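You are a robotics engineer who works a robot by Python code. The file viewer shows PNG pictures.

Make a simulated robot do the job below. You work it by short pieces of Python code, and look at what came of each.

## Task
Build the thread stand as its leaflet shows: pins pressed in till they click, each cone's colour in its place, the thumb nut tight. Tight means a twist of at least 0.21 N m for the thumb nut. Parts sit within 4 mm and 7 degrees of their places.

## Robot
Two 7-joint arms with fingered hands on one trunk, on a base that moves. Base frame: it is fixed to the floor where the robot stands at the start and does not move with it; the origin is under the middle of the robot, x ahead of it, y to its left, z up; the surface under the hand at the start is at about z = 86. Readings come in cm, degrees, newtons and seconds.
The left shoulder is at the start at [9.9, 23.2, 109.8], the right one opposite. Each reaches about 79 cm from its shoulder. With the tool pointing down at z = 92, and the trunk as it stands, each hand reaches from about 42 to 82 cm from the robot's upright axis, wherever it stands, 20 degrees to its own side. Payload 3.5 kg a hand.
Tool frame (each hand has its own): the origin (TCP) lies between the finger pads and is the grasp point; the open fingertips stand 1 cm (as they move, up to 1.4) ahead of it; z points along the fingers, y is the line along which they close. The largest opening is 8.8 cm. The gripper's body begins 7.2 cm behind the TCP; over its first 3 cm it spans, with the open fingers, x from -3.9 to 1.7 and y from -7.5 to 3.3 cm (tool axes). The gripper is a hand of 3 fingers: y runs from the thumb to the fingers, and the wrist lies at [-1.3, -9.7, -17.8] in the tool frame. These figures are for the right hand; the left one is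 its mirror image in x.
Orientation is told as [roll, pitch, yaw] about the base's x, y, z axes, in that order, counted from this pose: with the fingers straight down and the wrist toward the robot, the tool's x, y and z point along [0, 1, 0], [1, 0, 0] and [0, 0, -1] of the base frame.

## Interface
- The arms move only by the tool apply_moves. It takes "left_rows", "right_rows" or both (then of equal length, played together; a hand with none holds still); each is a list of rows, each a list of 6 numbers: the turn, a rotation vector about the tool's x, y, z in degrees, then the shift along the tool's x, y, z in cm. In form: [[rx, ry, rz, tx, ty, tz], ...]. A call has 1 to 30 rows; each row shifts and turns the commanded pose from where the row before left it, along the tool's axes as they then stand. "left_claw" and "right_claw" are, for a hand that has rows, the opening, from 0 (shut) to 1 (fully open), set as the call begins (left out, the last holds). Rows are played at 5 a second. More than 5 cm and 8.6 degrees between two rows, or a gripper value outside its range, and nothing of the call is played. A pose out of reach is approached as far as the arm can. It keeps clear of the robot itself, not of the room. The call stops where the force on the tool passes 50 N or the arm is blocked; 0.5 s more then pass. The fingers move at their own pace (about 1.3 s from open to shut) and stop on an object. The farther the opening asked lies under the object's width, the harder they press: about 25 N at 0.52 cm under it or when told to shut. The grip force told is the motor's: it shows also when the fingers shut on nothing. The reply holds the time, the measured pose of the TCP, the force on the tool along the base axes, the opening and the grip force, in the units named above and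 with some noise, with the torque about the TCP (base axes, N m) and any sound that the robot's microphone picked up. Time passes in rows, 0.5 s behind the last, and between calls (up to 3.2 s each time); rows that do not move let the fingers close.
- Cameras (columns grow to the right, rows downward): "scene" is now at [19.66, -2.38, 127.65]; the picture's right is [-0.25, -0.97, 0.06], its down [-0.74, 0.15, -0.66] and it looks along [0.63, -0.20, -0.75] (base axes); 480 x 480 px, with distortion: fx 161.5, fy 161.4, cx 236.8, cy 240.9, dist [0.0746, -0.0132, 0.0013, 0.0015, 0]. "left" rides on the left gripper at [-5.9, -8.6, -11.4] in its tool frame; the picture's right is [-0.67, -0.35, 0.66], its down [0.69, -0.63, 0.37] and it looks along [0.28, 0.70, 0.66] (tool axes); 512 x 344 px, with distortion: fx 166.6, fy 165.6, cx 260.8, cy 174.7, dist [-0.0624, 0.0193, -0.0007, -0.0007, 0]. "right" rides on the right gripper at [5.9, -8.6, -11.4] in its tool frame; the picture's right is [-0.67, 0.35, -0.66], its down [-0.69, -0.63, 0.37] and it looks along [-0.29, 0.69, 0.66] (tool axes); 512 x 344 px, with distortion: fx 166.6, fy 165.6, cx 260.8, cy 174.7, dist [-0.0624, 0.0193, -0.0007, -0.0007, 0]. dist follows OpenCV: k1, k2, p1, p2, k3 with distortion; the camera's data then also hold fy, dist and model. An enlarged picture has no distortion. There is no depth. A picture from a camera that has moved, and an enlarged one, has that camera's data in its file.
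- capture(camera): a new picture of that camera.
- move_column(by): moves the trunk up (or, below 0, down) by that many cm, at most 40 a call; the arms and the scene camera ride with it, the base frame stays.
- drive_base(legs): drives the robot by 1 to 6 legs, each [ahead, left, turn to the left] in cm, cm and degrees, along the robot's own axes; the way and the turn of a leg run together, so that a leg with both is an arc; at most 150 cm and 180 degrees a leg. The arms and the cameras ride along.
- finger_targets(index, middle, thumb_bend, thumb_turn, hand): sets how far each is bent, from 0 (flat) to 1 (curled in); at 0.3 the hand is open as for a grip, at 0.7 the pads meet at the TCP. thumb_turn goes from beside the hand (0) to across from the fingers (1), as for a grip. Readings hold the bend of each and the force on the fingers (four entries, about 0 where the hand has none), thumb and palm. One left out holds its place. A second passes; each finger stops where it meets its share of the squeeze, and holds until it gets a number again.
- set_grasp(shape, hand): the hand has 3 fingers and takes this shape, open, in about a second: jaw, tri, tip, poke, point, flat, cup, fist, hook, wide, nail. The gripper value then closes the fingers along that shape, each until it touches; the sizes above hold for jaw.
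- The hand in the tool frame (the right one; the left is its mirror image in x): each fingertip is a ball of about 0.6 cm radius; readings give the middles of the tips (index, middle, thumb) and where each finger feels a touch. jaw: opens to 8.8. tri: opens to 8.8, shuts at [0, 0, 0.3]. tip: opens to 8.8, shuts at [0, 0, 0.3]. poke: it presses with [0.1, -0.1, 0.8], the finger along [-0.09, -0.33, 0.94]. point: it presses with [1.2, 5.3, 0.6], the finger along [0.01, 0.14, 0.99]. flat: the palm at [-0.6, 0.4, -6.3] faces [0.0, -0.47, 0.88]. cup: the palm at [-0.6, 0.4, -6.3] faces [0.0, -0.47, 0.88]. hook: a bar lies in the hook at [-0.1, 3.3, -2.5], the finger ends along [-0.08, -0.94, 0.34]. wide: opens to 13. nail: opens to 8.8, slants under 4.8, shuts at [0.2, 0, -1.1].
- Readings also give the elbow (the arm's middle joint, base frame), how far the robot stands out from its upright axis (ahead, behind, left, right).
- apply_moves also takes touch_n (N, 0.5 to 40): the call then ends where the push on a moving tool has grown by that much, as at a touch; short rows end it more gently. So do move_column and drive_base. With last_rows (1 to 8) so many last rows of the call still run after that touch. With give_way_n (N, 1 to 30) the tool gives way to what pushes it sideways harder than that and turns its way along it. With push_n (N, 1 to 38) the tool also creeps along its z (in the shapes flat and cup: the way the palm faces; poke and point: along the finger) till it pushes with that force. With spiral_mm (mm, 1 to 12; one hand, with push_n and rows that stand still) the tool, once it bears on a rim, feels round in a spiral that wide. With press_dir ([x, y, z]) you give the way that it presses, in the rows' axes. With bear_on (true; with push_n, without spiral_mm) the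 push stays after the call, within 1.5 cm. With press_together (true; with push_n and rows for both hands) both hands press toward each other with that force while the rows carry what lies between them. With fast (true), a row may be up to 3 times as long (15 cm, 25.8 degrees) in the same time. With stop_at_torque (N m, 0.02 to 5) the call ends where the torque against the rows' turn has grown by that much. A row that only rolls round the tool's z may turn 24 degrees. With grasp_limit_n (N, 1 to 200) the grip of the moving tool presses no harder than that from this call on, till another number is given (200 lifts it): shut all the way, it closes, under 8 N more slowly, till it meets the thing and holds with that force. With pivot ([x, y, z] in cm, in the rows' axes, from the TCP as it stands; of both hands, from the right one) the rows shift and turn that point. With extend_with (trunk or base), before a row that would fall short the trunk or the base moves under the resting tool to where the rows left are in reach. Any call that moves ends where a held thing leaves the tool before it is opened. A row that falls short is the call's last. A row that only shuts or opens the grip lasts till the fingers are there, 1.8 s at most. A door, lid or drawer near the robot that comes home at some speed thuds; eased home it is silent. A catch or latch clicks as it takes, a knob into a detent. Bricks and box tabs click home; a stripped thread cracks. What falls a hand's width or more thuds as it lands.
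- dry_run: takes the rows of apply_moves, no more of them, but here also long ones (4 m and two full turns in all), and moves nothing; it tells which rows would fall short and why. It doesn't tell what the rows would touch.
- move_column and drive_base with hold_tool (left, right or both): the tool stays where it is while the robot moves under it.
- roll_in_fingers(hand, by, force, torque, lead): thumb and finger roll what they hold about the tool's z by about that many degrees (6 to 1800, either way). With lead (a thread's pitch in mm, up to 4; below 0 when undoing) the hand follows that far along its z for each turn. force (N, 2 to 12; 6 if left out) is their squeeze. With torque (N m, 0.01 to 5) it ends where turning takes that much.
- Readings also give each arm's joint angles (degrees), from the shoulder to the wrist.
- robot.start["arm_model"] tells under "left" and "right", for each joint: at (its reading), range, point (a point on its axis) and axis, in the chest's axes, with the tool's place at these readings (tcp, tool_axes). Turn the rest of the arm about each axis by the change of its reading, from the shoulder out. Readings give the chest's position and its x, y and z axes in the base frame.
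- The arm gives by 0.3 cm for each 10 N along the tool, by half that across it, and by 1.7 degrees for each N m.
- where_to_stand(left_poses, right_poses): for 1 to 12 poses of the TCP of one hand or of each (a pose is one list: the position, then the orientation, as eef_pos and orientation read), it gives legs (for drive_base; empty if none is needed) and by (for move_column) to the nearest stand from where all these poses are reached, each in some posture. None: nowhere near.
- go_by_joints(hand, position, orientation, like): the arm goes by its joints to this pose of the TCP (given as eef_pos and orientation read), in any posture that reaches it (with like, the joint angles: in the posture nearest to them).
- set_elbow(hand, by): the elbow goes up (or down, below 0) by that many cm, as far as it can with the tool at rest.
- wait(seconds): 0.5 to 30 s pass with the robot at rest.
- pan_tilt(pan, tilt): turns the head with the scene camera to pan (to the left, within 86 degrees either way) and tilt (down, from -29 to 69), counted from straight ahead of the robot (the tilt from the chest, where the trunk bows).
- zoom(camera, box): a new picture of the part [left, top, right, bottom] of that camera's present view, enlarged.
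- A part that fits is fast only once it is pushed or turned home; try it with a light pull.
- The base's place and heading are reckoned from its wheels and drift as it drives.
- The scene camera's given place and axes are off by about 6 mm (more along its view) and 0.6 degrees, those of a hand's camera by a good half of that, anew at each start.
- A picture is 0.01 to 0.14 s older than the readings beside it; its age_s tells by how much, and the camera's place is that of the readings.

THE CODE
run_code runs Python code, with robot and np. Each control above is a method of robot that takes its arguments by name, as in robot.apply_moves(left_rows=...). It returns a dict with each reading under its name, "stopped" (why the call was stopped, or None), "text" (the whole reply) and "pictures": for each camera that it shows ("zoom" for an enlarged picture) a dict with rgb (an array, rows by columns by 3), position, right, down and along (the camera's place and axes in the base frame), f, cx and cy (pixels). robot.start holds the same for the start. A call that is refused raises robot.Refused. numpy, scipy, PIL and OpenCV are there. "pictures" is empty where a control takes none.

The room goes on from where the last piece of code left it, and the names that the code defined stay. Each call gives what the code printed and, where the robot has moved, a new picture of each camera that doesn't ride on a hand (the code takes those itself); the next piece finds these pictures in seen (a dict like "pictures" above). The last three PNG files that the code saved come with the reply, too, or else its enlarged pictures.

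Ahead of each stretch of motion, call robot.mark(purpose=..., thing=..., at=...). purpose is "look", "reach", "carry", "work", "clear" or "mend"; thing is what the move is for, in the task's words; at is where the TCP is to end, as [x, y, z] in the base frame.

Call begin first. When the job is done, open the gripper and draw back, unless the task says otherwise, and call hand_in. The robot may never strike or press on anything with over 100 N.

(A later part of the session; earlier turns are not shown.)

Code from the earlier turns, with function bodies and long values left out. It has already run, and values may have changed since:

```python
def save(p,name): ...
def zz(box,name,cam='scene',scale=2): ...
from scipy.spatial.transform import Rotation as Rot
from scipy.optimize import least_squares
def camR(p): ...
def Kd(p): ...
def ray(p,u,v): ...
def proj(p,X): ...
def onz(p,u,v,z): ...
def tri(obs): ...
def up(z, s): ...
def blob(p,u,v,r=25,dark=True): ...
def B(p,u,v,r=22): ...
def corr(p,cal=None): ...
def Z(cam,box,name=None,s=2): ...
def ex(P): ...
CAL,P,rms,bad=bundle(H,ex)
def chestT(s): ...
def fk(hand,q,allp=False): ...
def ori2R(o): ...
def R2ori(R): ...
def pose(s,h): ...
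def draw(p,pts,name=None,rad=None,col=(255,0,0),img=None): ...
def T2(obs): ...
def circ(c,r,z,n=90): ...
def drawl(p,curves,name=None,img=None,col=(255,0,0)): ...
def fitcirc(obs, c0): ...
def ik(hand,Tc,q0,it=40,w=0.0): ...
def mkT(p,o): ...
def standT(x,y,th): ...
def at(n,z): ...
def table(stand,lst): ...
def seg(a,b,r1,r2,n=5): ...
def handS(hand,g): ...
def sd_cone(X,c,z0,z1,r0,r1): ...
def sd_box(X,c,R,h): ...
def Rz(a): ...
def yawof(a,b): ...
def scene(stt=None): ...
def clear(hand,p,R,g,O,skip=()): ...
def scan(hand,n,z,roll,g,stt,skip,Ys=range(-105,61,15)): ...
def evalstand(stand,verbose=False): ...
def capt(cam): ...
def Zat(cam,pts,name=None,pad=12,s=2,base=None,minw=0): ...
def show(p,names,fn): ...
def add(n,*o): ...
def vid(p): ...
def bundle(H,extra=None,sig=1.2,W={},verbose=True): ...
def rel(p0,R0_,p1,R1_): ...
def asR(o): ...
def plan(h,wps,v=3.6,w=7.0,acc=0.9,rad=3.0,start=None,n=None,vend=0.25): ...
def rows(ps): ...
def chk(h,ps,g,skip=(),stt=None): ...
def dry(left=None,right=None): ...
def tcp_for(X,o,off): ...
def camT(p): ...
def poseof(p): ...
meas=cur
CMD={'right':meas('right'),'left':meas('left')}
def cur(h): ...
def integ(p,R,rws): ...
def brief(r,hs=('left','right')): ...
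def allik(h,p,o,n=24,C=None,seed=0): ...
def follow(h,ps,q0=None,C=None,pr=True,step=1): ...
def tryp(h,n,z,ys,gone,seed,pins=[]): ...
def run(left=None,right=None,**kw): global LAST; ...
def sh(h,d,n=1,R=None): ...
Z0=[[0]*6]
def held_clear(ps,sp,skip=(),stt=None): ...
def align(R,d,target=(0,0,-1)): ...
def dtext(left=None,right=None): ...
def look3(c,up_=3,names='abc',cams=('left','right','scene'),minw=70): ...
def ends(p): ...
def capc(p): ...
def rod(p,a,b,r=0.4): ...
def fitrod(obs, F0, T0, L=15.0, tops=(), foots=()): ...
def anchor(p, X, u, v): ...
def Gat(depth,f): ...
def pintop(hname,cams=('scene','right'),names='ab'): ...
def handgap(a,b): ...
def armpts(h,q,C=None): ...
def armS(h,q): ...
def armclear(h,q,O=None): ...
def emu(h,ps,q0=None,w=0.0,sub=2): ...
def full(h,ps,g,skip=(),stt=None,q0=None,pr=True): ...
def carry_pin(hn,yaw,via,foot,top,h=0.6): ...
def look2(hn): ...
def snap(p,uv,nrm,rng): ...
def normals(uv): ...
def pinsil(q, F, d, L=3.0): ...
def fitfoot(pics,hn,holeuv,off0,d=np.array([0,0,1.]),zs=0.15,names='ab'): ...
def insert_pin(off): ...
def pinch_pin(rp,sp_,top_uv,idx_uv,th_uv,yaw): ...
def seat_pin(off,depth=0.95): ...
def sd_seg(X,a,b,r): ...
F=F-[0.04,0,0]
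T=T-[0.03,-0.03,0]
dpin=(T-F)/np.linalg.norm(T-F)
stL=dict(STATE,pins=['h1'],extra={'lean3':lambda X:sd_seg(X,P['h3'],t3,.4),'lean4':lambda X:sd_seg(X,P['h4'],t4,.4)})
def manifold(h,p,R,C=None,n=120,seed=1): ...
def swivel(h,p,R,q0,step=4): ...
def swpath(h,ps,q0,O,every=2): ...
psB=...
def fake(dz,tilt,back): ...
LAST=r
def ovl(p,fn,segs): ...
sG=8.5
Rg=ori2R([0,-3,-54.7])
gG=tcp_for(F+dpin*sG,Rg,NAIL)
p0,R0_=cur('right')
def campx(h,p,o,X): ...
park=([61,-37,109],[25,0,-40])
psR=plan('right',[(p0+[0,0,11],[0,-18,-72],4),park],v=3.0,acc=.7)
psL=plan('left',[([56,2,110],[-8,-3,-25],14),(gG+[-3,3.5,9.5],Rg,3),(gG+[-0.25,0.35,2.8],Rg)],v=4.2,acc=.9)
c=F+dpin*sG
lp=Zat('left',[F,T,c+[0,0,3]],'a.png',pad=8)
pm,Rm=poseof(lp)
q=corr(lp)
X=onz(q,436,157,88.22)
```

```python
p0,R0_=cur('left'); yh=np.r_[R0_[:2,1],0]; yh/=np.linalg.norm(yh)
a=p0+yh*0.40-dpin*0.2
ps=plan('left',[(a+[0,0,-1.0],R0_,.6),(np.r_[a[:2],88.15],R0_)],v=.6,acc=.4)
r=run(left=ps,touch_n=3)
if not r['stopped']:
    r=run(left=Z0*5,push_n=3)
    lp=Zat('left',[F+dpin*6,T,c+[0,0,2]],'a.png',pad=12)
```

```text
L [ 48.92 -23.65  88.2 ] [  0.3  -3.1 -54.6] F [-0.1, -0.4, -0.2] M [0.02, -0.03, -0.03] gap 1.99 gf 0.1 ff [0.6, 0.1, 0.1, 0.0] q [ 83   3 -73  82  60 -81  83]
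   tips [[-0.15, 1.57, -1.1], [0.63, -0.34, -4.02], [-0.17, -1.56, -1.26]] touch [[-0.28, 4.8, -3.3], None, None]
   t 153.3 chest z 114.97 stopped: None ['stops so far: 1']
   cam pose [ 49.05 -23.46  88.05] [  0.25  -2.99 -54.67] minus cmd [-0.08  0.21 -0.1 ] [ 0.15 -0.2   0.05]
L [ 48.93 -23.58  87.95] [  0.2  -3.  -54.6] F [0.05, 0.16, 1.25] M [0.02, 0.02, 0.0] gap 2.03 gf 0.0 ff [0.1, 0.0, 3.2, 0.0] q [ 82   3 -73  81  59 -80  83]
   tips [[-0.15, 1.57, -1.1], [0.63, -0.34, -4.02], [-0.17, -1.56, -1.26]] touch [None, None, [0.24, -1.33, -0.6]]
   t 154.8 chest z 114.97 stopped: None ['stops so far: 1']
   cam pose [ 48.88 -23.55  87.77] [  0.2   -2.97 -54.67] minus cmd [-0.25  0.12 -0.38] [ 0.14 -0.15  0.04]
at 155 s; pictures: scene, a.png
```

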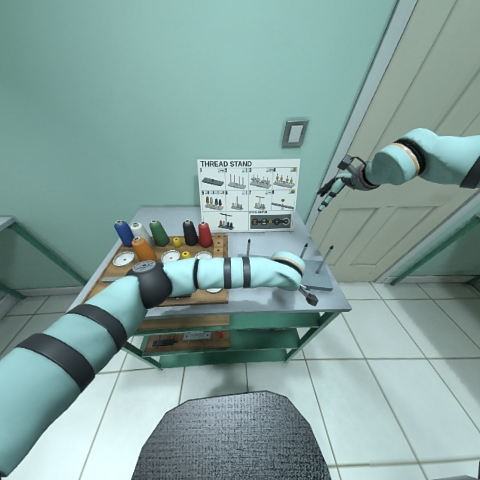

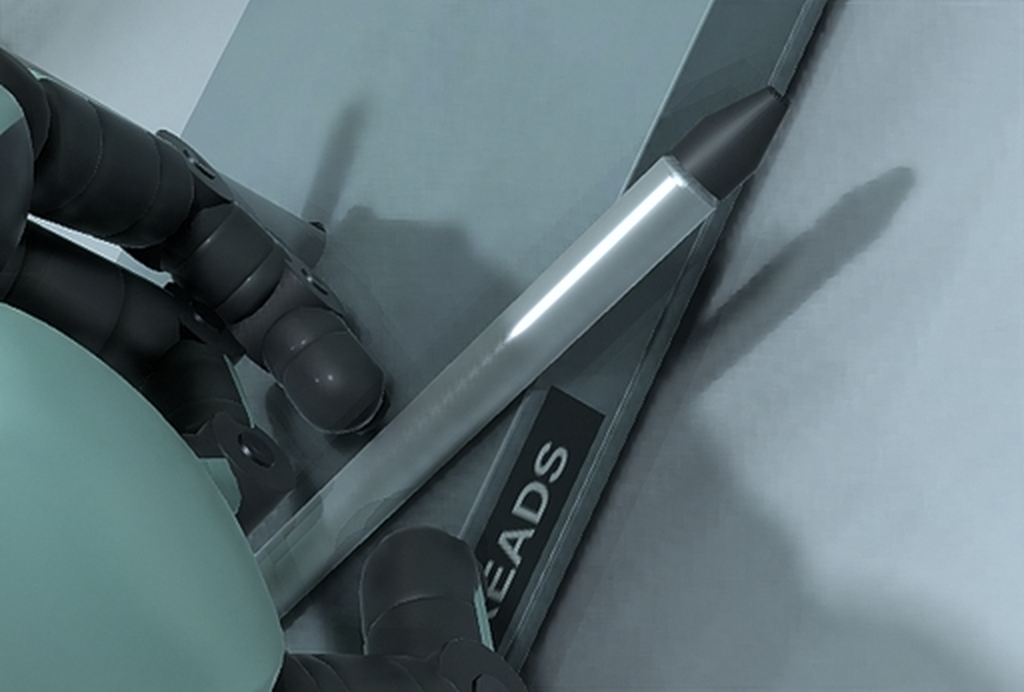

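```python
r=run(left=Z0*6,left_claw=0,grasp_limit_n=5,push_n=3)
lp=Zat('left',[F+dpin*6,T,c+[0,0,2]],'a.png',pad=12); ovl(lp,'a.png',[(F,T)])
```

```text
L [ 48.97 -23.59  87.94] [  0.1  -3.1 -54.7] F [0.03, -0.04, 2.97] M [0.02, 0.04, -0.01] gap 0.34 gf 5.3 ff [5.8, 0.1, 6.2, 0.0] q [ 82   3 -73  81  59 -80  83]
   tips [[-0.34, 0.43, -1.1], [0.73, -0.31, -4.67], [-0.23, -0.97, -1.24]] touch [[-0.28, 0.2, -0.96], None, [-0.17, -0.67, -0.91]]
   t 156.7 chest z 114.97 stopped: None ['stops so far: 1']
   cam pose [ 48.92 -23.57  87.78] [  0.18  -3.01 -54.59] minus cmd [ 0.05 -0.02  0.  ] [-0.04 -0.    0.07]
at 157 s; pictures: scene, a.png
```

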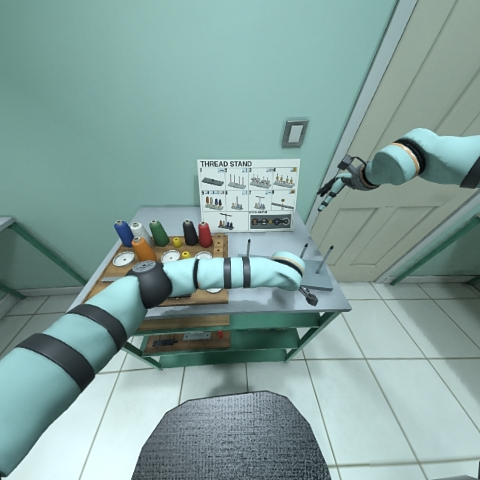

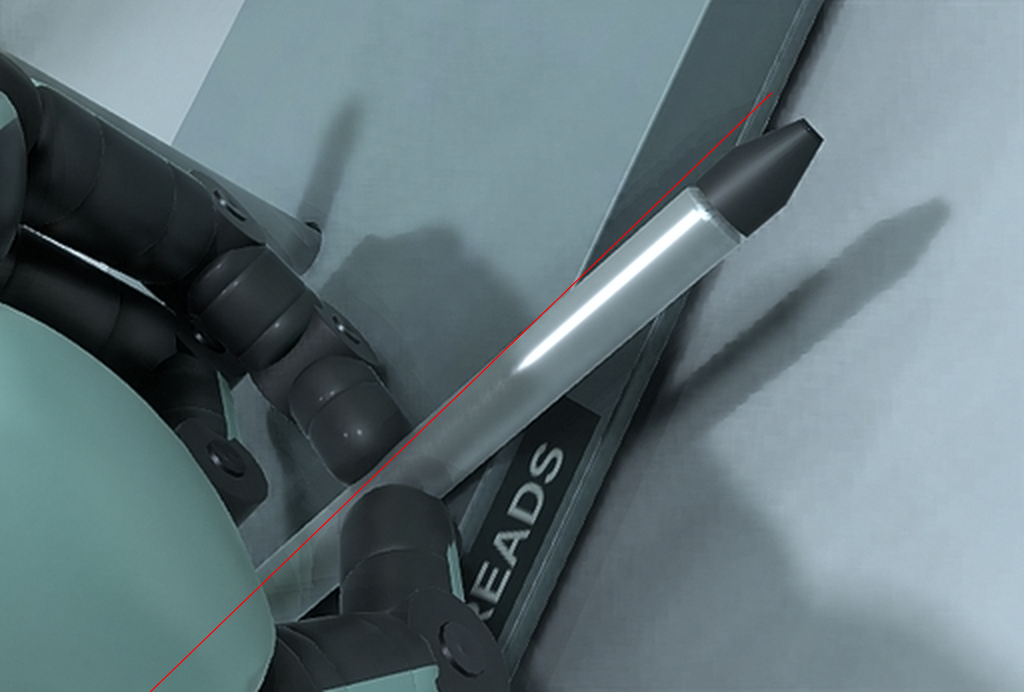

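```python
r=run(left=Z0+sh('left',-yh*0.25+[0,0,0.8],2)+sh('left',-yh*0.2+[0,0,1.2],2),grasp_limit_n=12)
lp=Zat('left',[F+[0,0,2],T+[0,0,2],c+[0,0,3]],'a.png',pad=12); rp=Zat('right',[F,F+[0,0,3]],'b.png',pad=12,minw=70)
pm,Rm=meas('left'); sg=[(pm+Rm@[8.3,-0.25,-0.85],pm+Rm@[-6.6,-0.25,-0.85])]; ovl(lp,'a.png',sg); ovl(rp,'b.png',sg)
```

```text
L [ 48.69 -23.18  89.7 ] [  0.1  -3.1 -54.7] F [0.4, -0.1, -0.8] M [-0.03, -0.01, -0.04] gap 0.16 gf 12.0 ff [11.0, 0.0, 10.8, 0.0] q [ 84   4 -72  84  62 -84  84]
   tips [[-0.26, 0.48, -1.0], [0.73, -0.18, -4.91], [-0.22, -0.88, -1.21]] touch [[-0.2, 0.09, -0.9], None, [-0.06, -0.68, -1.02]]
   t 158.2 chest z 114.97 stopped: None ['stops so far: 1']
   cam pose [ 48.74 -23.21  89.54] [  0.23  -3.01 -54.58] minus cmd [ 0.08 -0.01 -0.23] [ 0.03 -0.04  0.02]
at 158 s; pictures: scene, a.png, b.png
```

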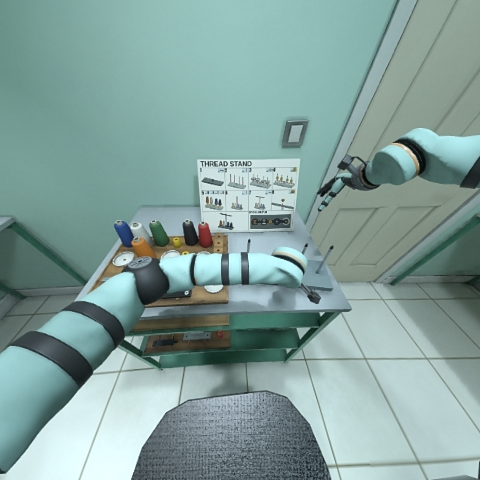

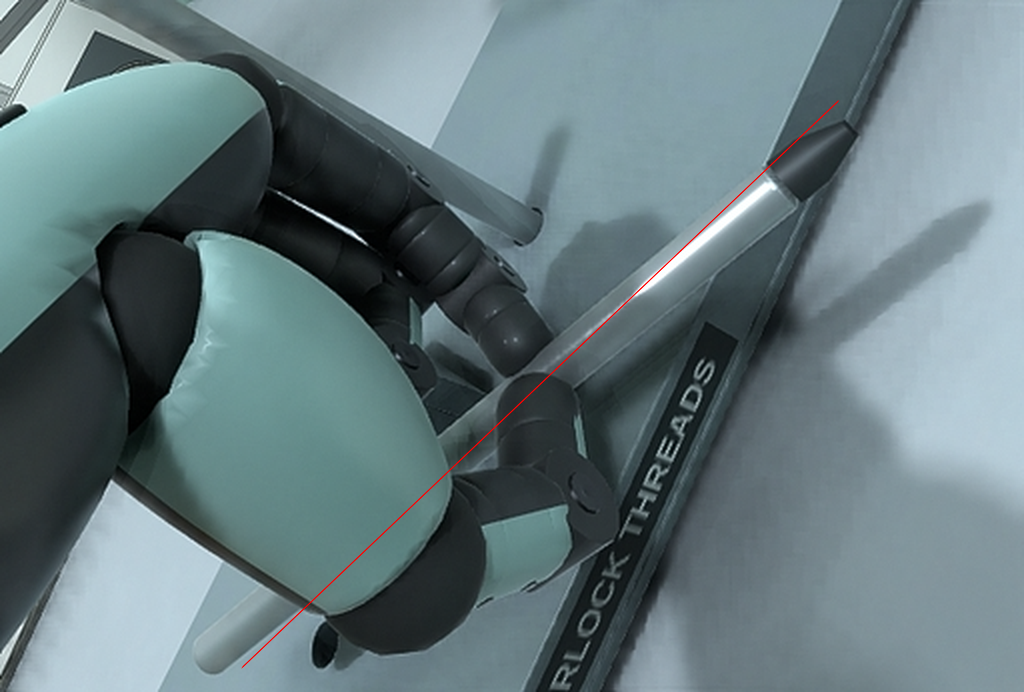

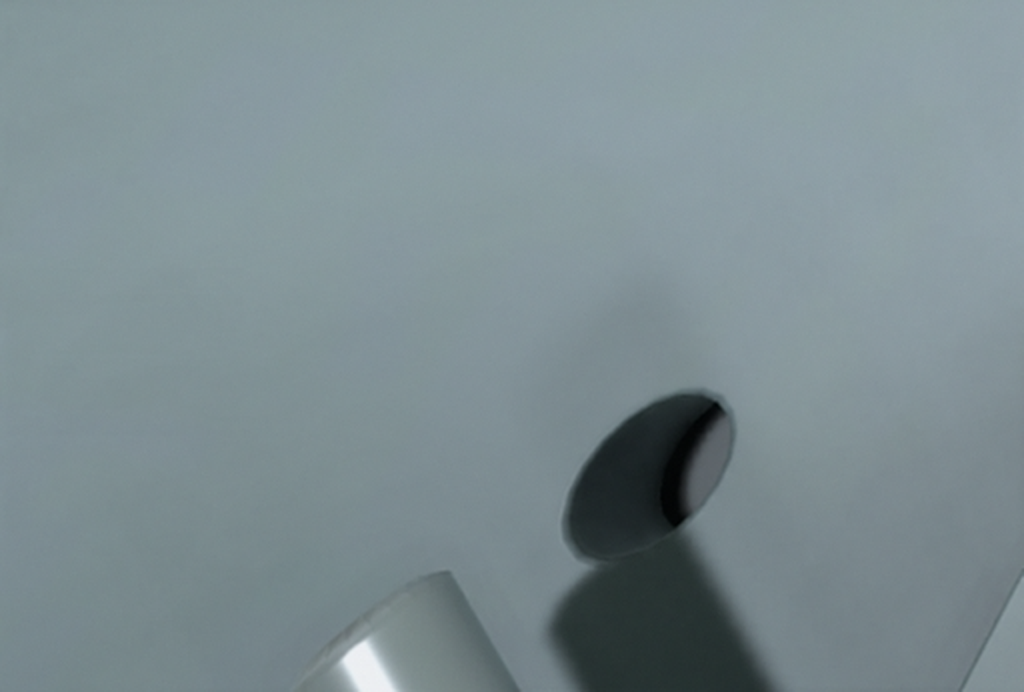

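```python
pm,Rm=poseof(lp)
X,e=T2([(lp,213,651),(rp,376,632)]); fL=Rm.T@(X-pm); print(X,e,fL)
gp=np.array([-0.2,-0.29,-0.95]); q=corr(lp); o_=np.array(q['position'])
def ray_t(p,u,v):
    a=onz(corr(p),u,v,80); b=onz(corr(p),u,v,85); return Rm.T@(b-pm),Rm.T@(a-b)/np.linalg.norm(a-b)
def res(x):
    f=x[:3]; d=np.array([-1,x[3],x[4]]); d/=np.linalg.norm(d); t=f+14.95*d; out=[]
    for pt,(p,u,v) in ((f,(lp,213,651)),(f,(rp,376,632)),(t,(lp,851,127))):
        a,dd=ray_t(p,u,v); out+=list(np.cross(pt-a,dd)*(0.5 if p is rp else 1))
    out+=list(np.cross(gp-f,d)*.7); return out
s=least_squares(res,[8.3,0,-.9,0,0]); fL=s.x[:3]; dL=np.array([-1,*s.x[3:]]); dL/=np.linalg.norm(dL); tL=fL+14.95*dL; print(fL,tL,np.round(s.fun,2))
stL['extra'].pop('lying',None); O=scene(stL)
def upright(yw):
    R=ori2R([-90,0,yw]); v=R@(-dL); ax=np.cross(v,[0,0,-1]); return Rot.from_rotvec(ax/np.linalg.norm(ax)*np.arcsin(np.linalg.norm(ax))).as_matrix()@R
Rs=upright(24); gs=tcp_for(P['h2']+[0,0,0.7],Rs,fL); print(R2ori(Rs),gs)
p0,R0_=cur('left')
psB=plan('left',[(p0+[-0.8,1.2,3.5],R0_,2),([46,-18,99],[-30,-3,-50],6),([46,-17,103],[-85,0,-35],5),([47,-18,103],[-90,0,10],5),([51,-19.5,101.5],Rs,4),(gs+[0,0,2],Rs,1.5),(gs,Rs)],v=3.2,w=6.5,acc=.6)
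print(len(psB)); swpath('left',psB,LAST['left_joint angles'],O,every=3)
print([clear('left',p,R,0.8,O)[0] for p,R in psB]); print([x[0] for x in held_clear(psB,np.array(seg(fL,tL,.4,.4,12)),stt=stL)]); print(handgap(psB,[cur('right')])[::3])
print(dtext(left=psB[:31]))
for z in (0,-2.4): print(clear('left',gs+[0,0,z],Rs,0.8,O),clear('left',gs+[0,0,z],Rs,2.2,O))
```

```text
[ 55.63 -18.43  90.89] [0.08, 0.08] [ 8.39  0.17 -1.3 ]
[ 8.45  0.15 -1.31] [-6.47 -0.62 -0.68] [ 0.    0.02 -0.02 -0.04 -0.05 -0.01  0.    0.01 -0.01 -0.    0.    0.  ]
[-92.41   2.96  23.94] [ 56.7  -19.55  97.41]
32
0 [ 48.7 -23.2  89.8] [  0.  -3. -55.] q1 range 49 150 min clear (7.7, 'table') at 61 q [ 84   4 -73  83  62 -82  84]
3 [ 47.8 -21.9  93.3] [ -2.  -3. -54.] q1 range 51 154 min clear (7.6, 'table') at 60 q [ 87   8 -71  91  67 -86  88]
6 [ 46.8 -19.6  96.7] [-18.  -3. -52.] q1 range 45 143 min clear (6.5, 'table') at 56 q [ 78  14 -60 101  69 -84  89]
9 [ 46.1 -18.1  99.3] [-36.  -4. -48.] q1 range 40 128 min clear (5.7, 'table') at 53 q [ 69  20 -54 108  69 -74  91]
12 [ 46.  -17.6 100.8] [-55.  -3. -43.] q1 range 35 107 min clear (5.5, 'table') at 49 q [ 59  20 -48 111  65 -61  91]
15 [ 46.  -17.2 102.1] [-73.  -2. -37.] q1 range 25 84 min clear (6.0, 'table') at 47 q [ 47  17 -44 113  58 -49  92]
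18 [ 46.3 -17.3 102.9] [-85.  -1. -23.] q1 range 14 61 min clear (6.2, 'table') at 50 q [ 27  -1 -36 117  40 -52  91]
21 [ 46.7 -17.7 103. ] [-89.  -0.  -4.] q1 range 4 47 min clear (6.0, 'table') at 47 q [  4 -23 -39 118  12 -46  80]
24 [ 48.4 -18.5 102.5] [-91.   1.  15.] q1 range 7 39 min clear (9.2, 'table') at 39 q [  7 -21 -48 110 -38 -44 128]
27 [ 53.9 -19.5 100.4] [-92.   3.  24.] q1 range 17 33 min clear (8.9, 'table') at 17 q [ 17 -22 -43  98 -52 -48 151]
30 [ 56.7 -19.5  98. ] [-92.   3.  24.] q1 range 18 30 min clear (6.4, 'table') at 18 q [ 21 -19 -40  92 -53 -46 157]
31 [ 56.7 -19.5  97.4] [-92.   3.  24.] q1 range 18 29 min clear (5.8, 'table') at 18 q [ 20 -19 -39  92 -54 -45 158]
[0.7, 0.9, 1.7, 2.9, 3.7, 4.5, 5.4, 6.2, 6.9, 7.3, 6.8, 6.3, 5.9, 5.7, 5.5, 5.4, 5.4, 5.7, 6.0, 6.5, 7.1, 7.6, 8.1, 8.0, 7.5, 6.5, 5.1, 3.3, 1.9, 1.0, 0.8, 0.8]
[1.1, 1.5, 2.5, 3.9, 5.1, 5.2, 5.3, 5.6, 6.0, 6.4, 6.6, 6.4, 6.3, 6.3, 6.3, 6.5, 6.7, 6.9, 7.0, 7.0, 7.0, 7.0, 6.9, 6.6, 5.8, 4.8, 3.5, 2.5, 2.7, 1.9, 0.8, 0.3]
[16, 15, 16, 18, 18, 19, 19, 19, 18, 17, 17]
every row is in reach
(0.8, 'pin@h1', 10) (0.7, 'pin@h1', 10)
(0.8, 'pin@h1', 10) (0.7, 'pin@h1', 10)
at 158 s; pictures: scene
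```

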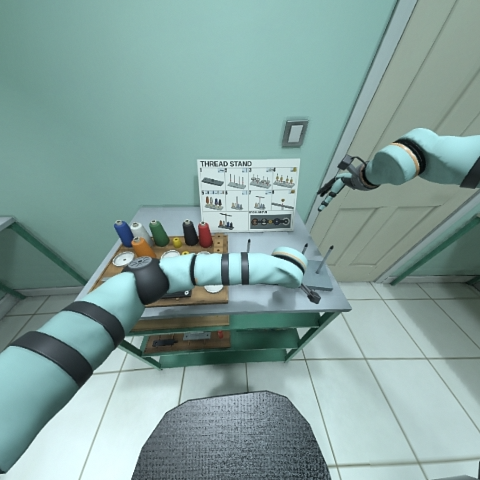

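```python
Rs=upright(27); gs=tcp_for(P['h2']+[0,0,0.8],Rs,fL)
psB=plan('left',[(p0+[-0.8,1.2,3.5],R0_,2),([46,-18,99],[-30,-3,-50],6),([46,-17,103],[-85,0,-35],5),([47,-18,103],[-90,0,10],5),([51,-20,101.5],Rs,4),(gs+[0,-.3,2],Rs,1.5),(gs,Rs)],v=3.4,w=7.2,acc=.65)
t=dtext(left=psB) if len(psB)<=31 else 'long'; print(len(psB),t,clear('left',gs,Rs,0.8,O))
t2=robot.dry_run(left_rows=rows(psB[:-2]+[psB[-1],(gs-[0,0,3],Rs)]))['text'][:200] if len(psB)<=31 else ''; print(t2)
if 'every row' in t and 'every row' in t2:
    robot.mark(purpose='mend',thing='pin',at=list(gs))
    r=run(left=psB); print(r['left_elbow'])
    la=Zat('left',[P['h2'],P['h2']+[0,0,2.5]],'a.png',pad=6,minw=60); ra=Zat('right',[P['h2'],P['h2']+[0,0,2]],'b.png',pad=6,minw=60); sa=Zat('scene',[P['h2'],P['h2']+[0,0,16]],'c.png',pad=10)
    print(proj(corr(la),P['h2']),proj(corr(ra),P['h2']))
```

```text
30 left hand would fall short: row 24, 29 (row 24: the arm would meet the robot's body; short by 0.6 cm and 1.0 degrees; another posture of the arm reaches the last pose; with extend_with the robot looks for a place from which the rows are in reach) (1.0, 'pin@h1', 10)
left hand would fall short: row 24, 28, 29 (row 24: the arm would meet the robot's body; short by 0.6 cm and 1.0 degrees; another posture of the arm reaches the last pose; with extend_with the robot l
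at 158 s; pictures: scene
```

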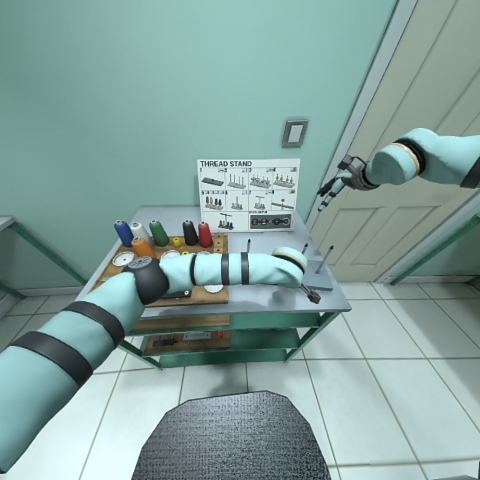

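```python
def mkB(yw):
    Rs=upright(yw); gs=tcp_for(P['h2']+[0,0,0.8],Rs,fL)
    return Rs,gs,plan('left',[(p0+[-0.8,1.2,3.5],R0_,2),([46,-18,99],[-30,-3,-50],6),([46,-17,103],[-85,0,-35],5),([48,-18,103],[-90,0,5],5),([52,-20,101.5],Rs,4),(gs+[0,-.2,2],Rs,1.5),(gs,Rs)],v=3.4,w=7.2,acc=.65)
for yw in (25,23,21,19):
    Rs,gs,psB=mkB(yw); print(yw,len(psB),[clear('left',p,R,0.8,O)[0] for p,R in psB[-5:]],robot.dry_run(left_rows=rows(psB[:-2]+[psB[-1],(gs-[0,0,3.2],Rs)]))['text'][:130].split('\n')[0])
```

```text
25 30 [3.6, 2.1, 1.2, 0.9, 0.9] left hand would fall short: row 29 (row 29: the arm would meet the robot's body; short by 3.1 cm and 0.0 degrees; another posture 
23 29 [3.7, 2.0, 1.0, 0.7, 0.7] left hand would fall short: row 28 (row 28: the arm would meet the robot's body; short by 1.5 cm and 0.0 degrees; another posture 
21 29 [3.5, 1.8, 0.9, 0.6, 0.5] every row is in reach
19 29 [3.2, 1.6, 0.7, 0.4, 0.4] every row is in reach
at 158 s; pictures: scene
```

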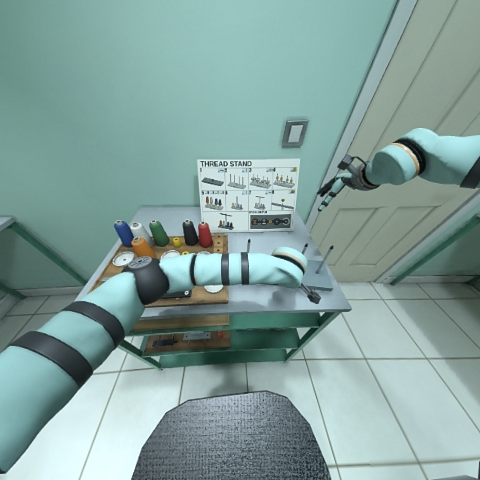

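```python
Rs,gs,psB=mkB(21)
robot.mark(purpose='mend',thing='pin',at=list(gs))
r=run(left=psB); print(r['left_elbow'])
la=Zat('left',[P['h2'],P['h2']+[0,0,2.5]],'a.png',pad=6,minw=60); ra=Zat('right',[P['h2'],P['h2']+[0,0,2]],'b.png',pad=6,minw=60); sa=Zat('scene',[P['h2'],P['h2']+[0,0,16]],'c.png',pad=10)
print(proj(corr(la),P['h2']),proj(corr(ra),P['h2']))
```

```text
L [ 56.62 -19.82  97.31] [-92.5   3.   20.6] F [0.0, 0.0, 0.0] M [-0.02, 0.0, 0.01] gap 0.12 gf 12.3 ff [8.5, 0.0, 9.5, 0.0] q [ 34  -5 -50  94 -38 -61 173]
   tips [[-0.31, 0.43, -1.09], [0.73, -0.18, -4.91], [-0.22, -0.88, -1.21]] touch [[-0.03, 0.02, -0.78], None, [-0.23, -0.53, -0.78]]
   t 165.0 chest z 114.84 stopped: None ['stops so far: 1']
   cam pose [ 56.8  -19.73  97.29] [-92.52   3.01  20.53] minus cmd [ 0.15 -0.15 -0.21] [-0.12  0.01 -0.4 ]
[36.01, 20.79, 88.41]
[397.07 442.92] [584.25 467.92]
at 165 s; pictures: scene, a.png, b.png, c.png
```

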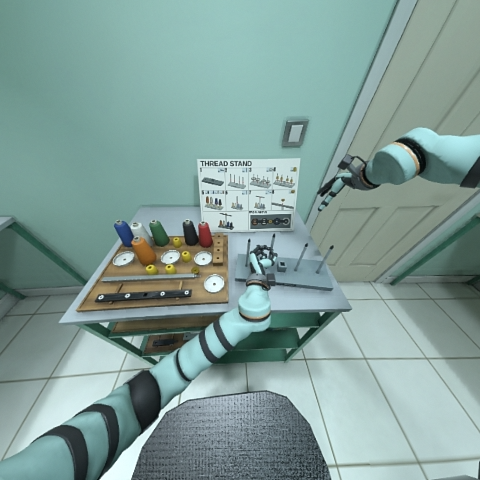

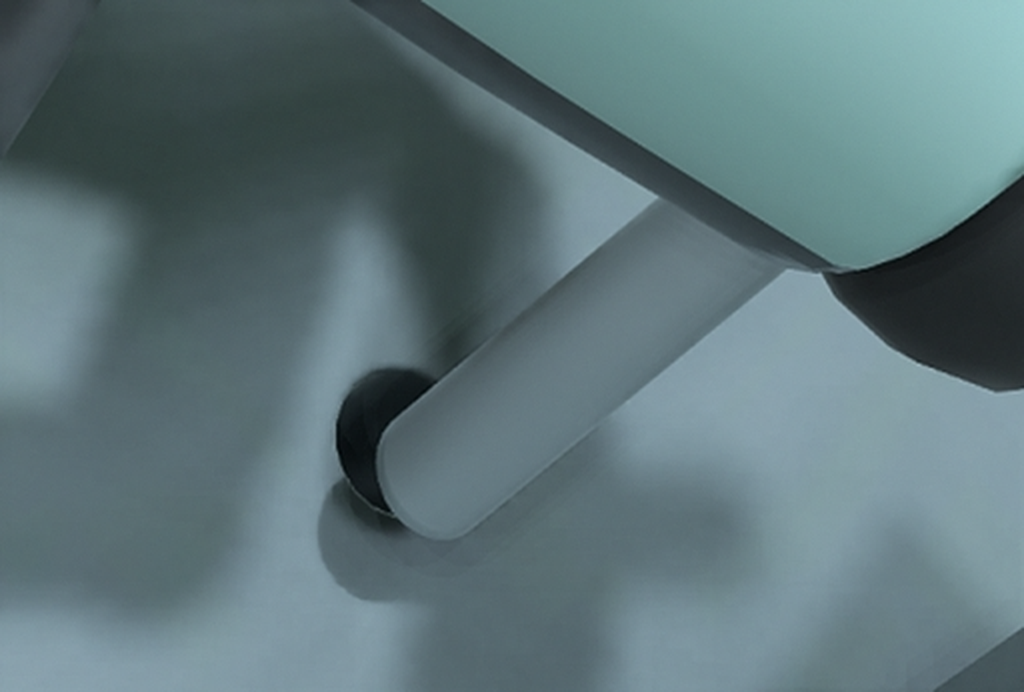

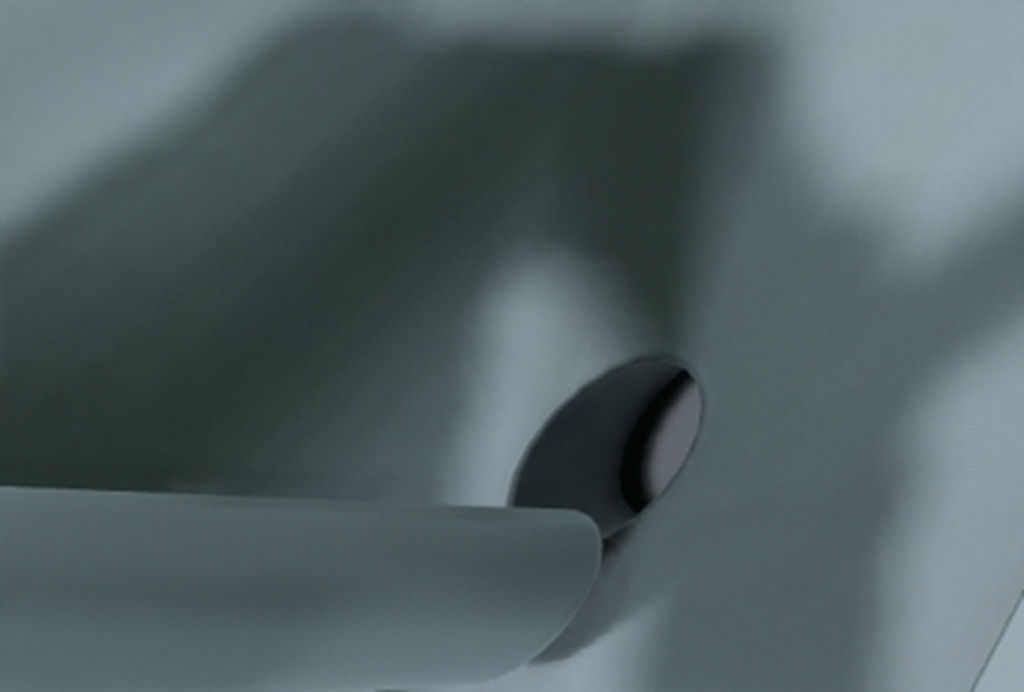

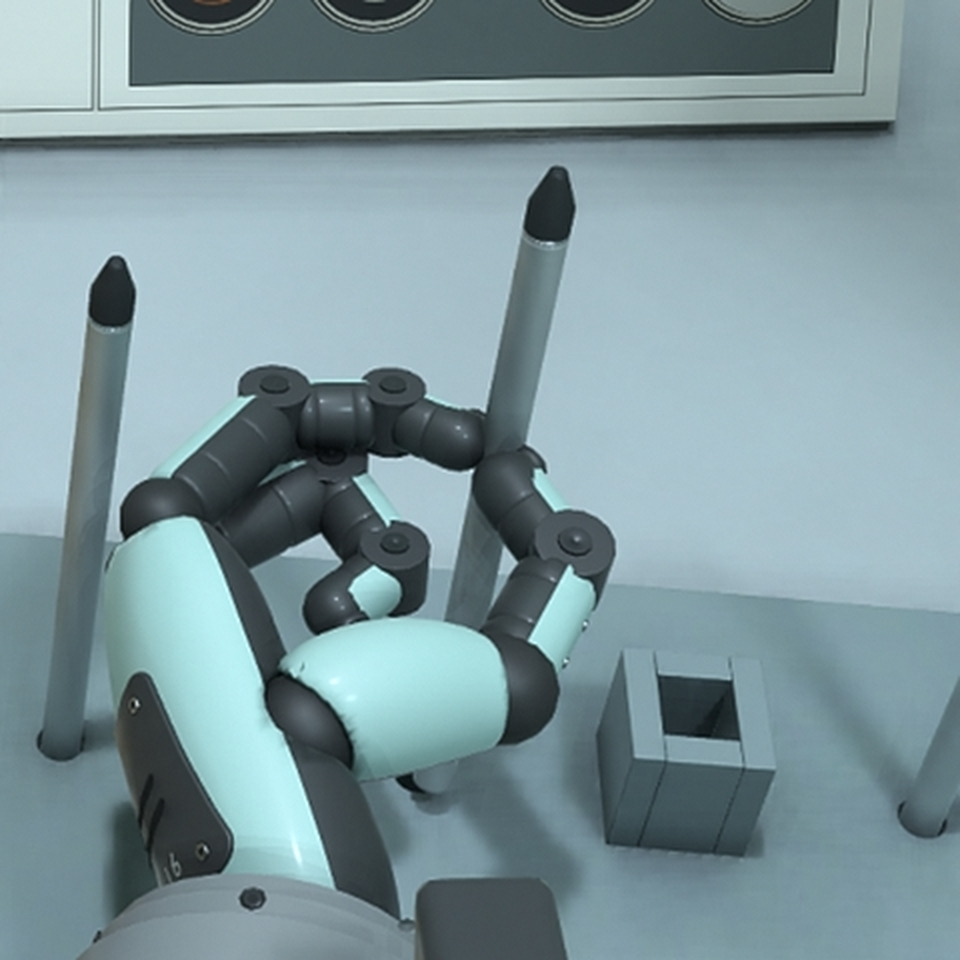

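```python
hu=[(402,443),(607,450)]
s_=[np.array(h)-proj(corr(p),P['h2']) for p,h in zip((la,ra),hu)]
X,e=T2([(la,*(np.array([436,476])-s_[0])),(ra,*(np.array([522,595])-s_[1]))]); print(X-P['h2'],e)
off=fitfoot([la,ra],'h2',hu,X-P['h2']); print(off)
tp=P['h2']+off+[0,0,14.95]
lt=Zat('left',[tp,tp-[0,0,2]],'a.png',pad=14); print(proj(corr(lt),tp),proj(corr(sa),tp),proj(corr(sa),P['h1']+[0,0,13.4]))
```

```text
[-0.63  0.04  0.7 ] [0.02, 0.02]
[-0.6   0.06  0.63]
[679.37 214.91] [566.18 230.59] [101.95 267.39]
at 165 s; pictures: c.png, a.png
```

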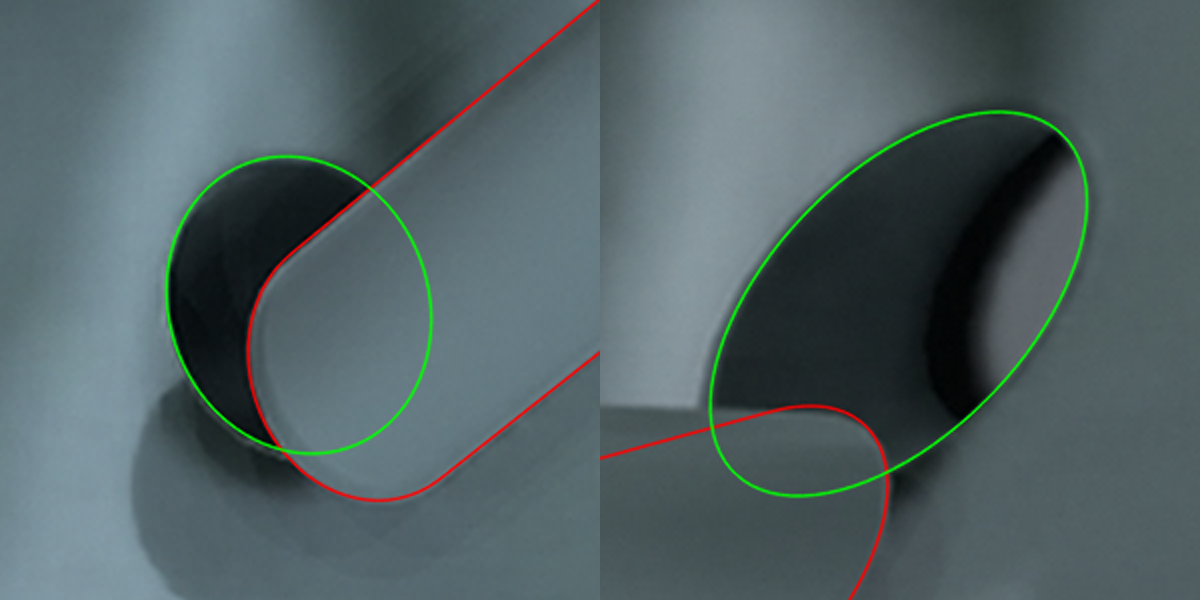

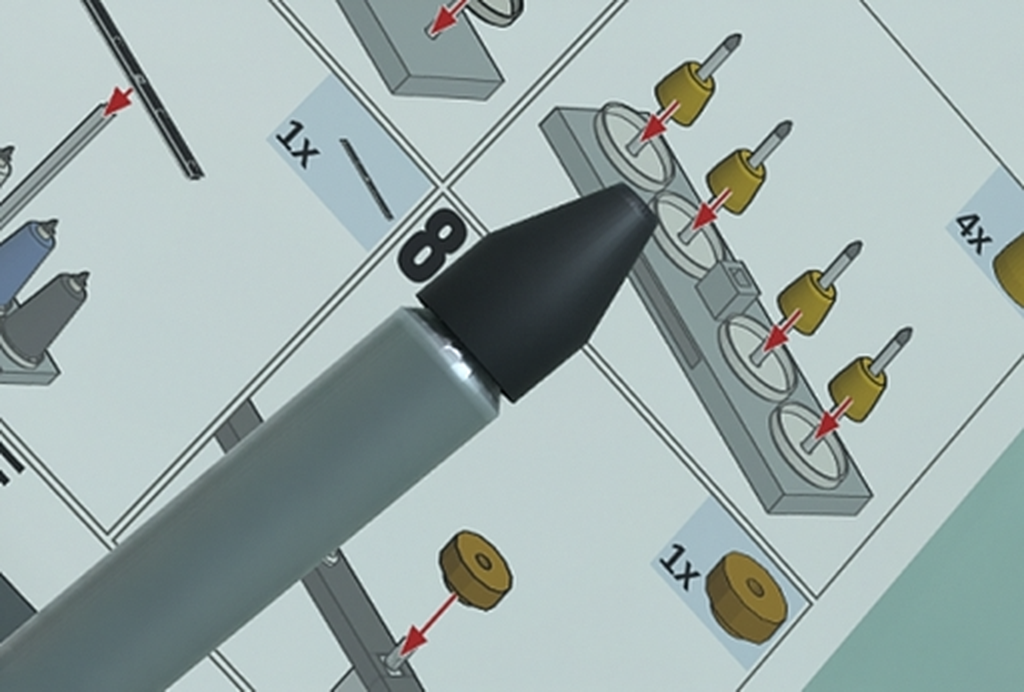

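```python
sh_l=onz(corr(la),*hu[0],88.22)-P['h2']; print(sh_l)
Xt,e=T2([(lt,641,196),(sa,544,177)]); print(Xt,e)
# ray from the left camera, at 14.95 from the foot
Fo=P['h2']+off; a_=onz(corr(lt),641,196,Fo[2]+14.9); print(a_)
dv=Xt-Fo; dv[2]=14.9; dv/=np.linalg.norm(dv); print('lean',dv*14.95,np.degrees(np.arccos(dv[2])))
p0,R0_=cur('left'); pm,Rm=poseof(la); fL2=Rm.T@(Fo-pm); print(fL2)
ax=np.cross(dv,[0,0,1]); Rc=Rot.from_rotvec(ax).as_matrix()
Rn=Rc@R0_; footc=p0+R0_@fL2; tgt=footc-off+[0,0,0.3]; pn=tgt-Rn@fL2; print(pn-p0,R2ori(Rn))
print(clear('left',pn,Rn,.8,O),robot.dry_run(left_rows=rows([(p0,R0_),(pn,Rn),(pn-[0,0,1.5],Rn),(pn-[0,0,2.8],Rn)]))['text'][:200].split('\n')[0])
```

```text
[ 0.01 -0.03  0.  ]
[ 56.71 -19.18 103.74] [0.12, 0.12]
[ 56.27 -19.04 103.74]
lean [ 1.26 -0.44 14.89] 5.131827164882377
[ 8.41 -0.47 -1.78]
[-0.12  0.19 -0.22] [-95.72  -0.95  20.88]
(0.5, 'pin@h1', 22) left hand would fall short: row 2, 3 (row 2: the arm would meet the robot's body; short by 1.4 cm and 0.0 degrees; another posture of the arm reaches the last pose; with extend_with the robot looks fo
at 165 s; pictures: scene
```

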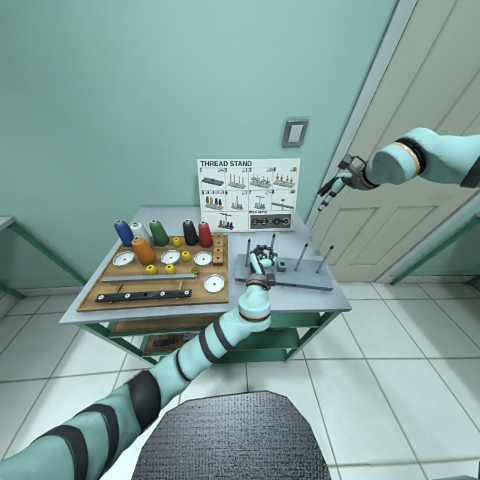

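```python
r=robot.move_column(by=-3,hold_tool='both'); LAST=r; brief(r,['left','right']); print(r['left_elbow'])
for h in ('left','right'): 
    m=meas(h); print(h,m[0]-CMD[h][0]); CMD[h]=m
print(armclear('left',np.array(r['left_joint angles']),O))
la=Zat('left',[P['h2'],P['h2']+[0,0,2.5]],'a.png',pad=6,minw=60); ra=Zat('right',[P['h2'],P['h2']+[0,0,2]],'b.png',pad=6,minw=60)
print(proj(corr(la),P['h2']),proj(corr(ra),P['h2']))
```

```text
L [ 56.66 -19.68  97.36] [-92.6   2.8  20.6] F [0.5, -0.2, -0.3] M [0.04, -0.03, -0.03] gap 0.12 gf 12.2 ff [8.6, 0.0, 9.4, 0.1] q [ 36  -6 -49 100 -34 -64 166]
   tips [[-0.31, 0.43, -1.09], [0.73, -0.18, -4.91], [-0.22, -0.88, -1.21]] touch [[-0.12, 0.09, -0.86], None, [-0.2, -0.5, -0.88]]
R [ 61.21 -37.   109.02] [ 25.2   0.1 -39.5] F [1.2, -0.8, 0.4] M [0.0, 0.02, -0.01] gap 8.73 gf 0.1 ff [0.0, 0.1, 0.0, 0.0] q [ 126   90 -110  102 -106   55 -120]
   tips [[0.57, 4.87, 0.17], [-0.91, 5.01, 0.3], [0.0, -5.01, 0.13]] touch None
   t 166.2 chest z 111.77 stopped: None ['stops so far: 1']
[36.29, 19.75, 85.02]
left [ 0.05  0.05 -0.16]
right [ 0.17  0.18 -0.07]
(5.3, 'table')
[391.63 438.65] [576.27 463.9 ]
at 166 s; pictures: scene, a.png, b.png
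```

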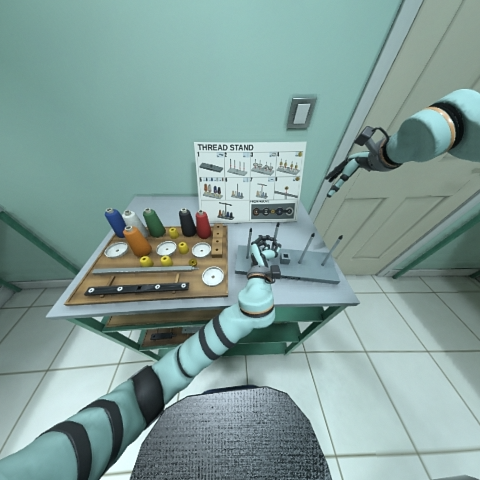

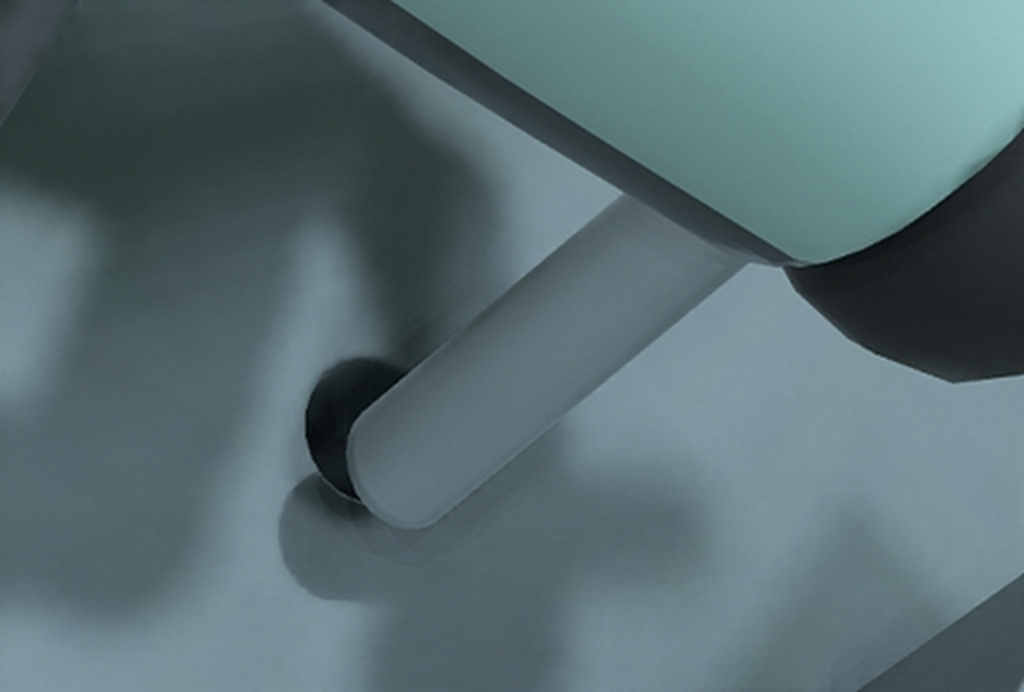

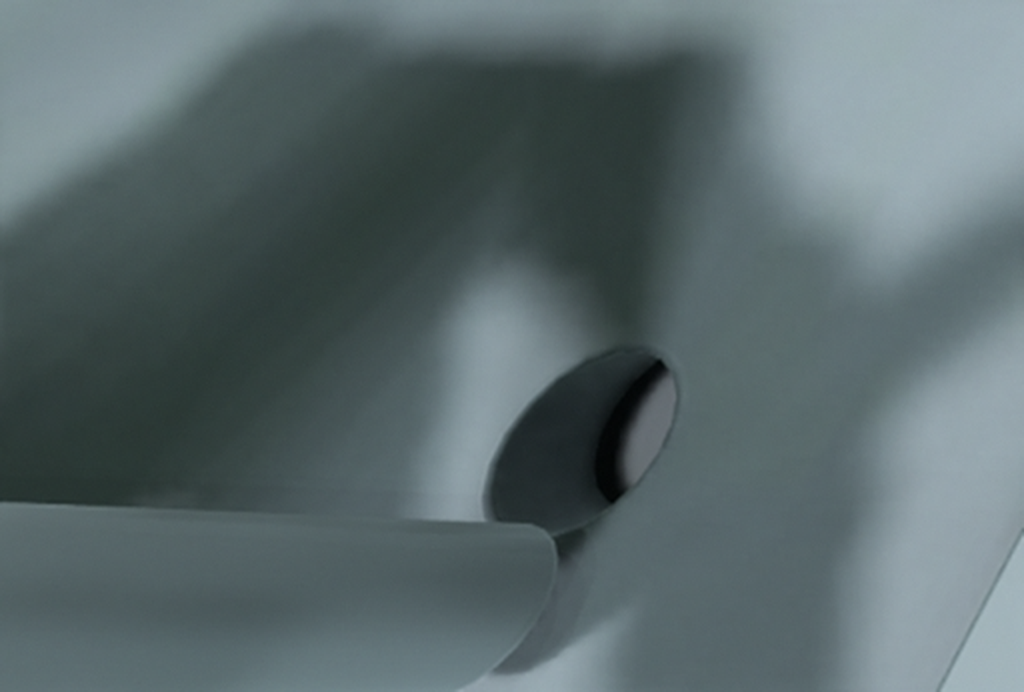

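```python
hu=[(371,432),(583,441)]
off=fitfoot([la,ra],'h2',hu,[-0.68,0.1,0.72],d=dv); print(off)
p0,R0_=cur('left')
Rn=Rot.from_euler('z',2,degrees=True).as_matrix()@Rc@R0_; footc=p0+R0_@fL2; tgt=footc-off+[0,0,0.35]; pn=tgt-Rn@fL2; print(pn-p0,R2ori(Rn))
t=robot.dry_run(left_rows=rows([(p0,R0_),(pn,Rn),(pn-[0,0,1.5],Rn),(pn-[0,0,2.8],Rn)]))['text'][:200].split('\n')[0]; print(clear('left',pn,Rn,.8,O),t)
if 'every row' in t:
    r=run(left=plan('left',[(pn,Rn)],n=3))
    la=Zat('left',[P['h2'],P['h2']+[0,0,2.5]],'a.png',pad=6,minw=60); ra=Zat('right',[P['h2'],P['h2']+[0,0,2]],'b.png',pad=6,minw=60); sa=Zat('scene',[P['h2'],P['h2']+[0,0,16]],'c.png',pad=10)
    print(proj(corr(la),P['h2']),proj(corr(ra),P['h2']),proj(corr(sa),P['h2']+[0,0,15.3]),proj(corr(sa),P['h1']+[0,0,13.45]))
```

```text
[-0.72  0.1   0.72]
[ 0.03  0.17 -0.27] [-95.92  -1.01  22.44]
(0.5, 'pin@h1', 22) every row is in reach
L [ 56.72 -19.58  97.18] [-95.7  -1.   22.7] F [0.3, -0.1, -0.1] M [0.03, 0.0, 0.01] gap 0.12 gf 12.3 ff [8.5, 0.0, 9.5, 0.0] q [ 35  -6 -50  97 -44 -63 172]
   tips [[-0.31, 0.43, -1.09], [0.73, -0.18, -4.91], [-0.22, -0.88, -1.21]] touch [[-0.15, 0.1, -0.77], None, [-0.09, -0.53, -0.73]]
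   t 167.3 chest z 111.84 stopped: None ['stops so far: 1']
   cam pose [ 56.84 -19.55  96.97] [-95.69  -0.83  22.67] minus cmd [ 0.11 -0.2  -0.11] [0.15 0.26 0.24]
[377.82 461.92] [577.94 463.2 ] [555.39 200.19] [ 82.1  251.95]
at 167 s; pictures: scene, a.png, b.png, c.png
```

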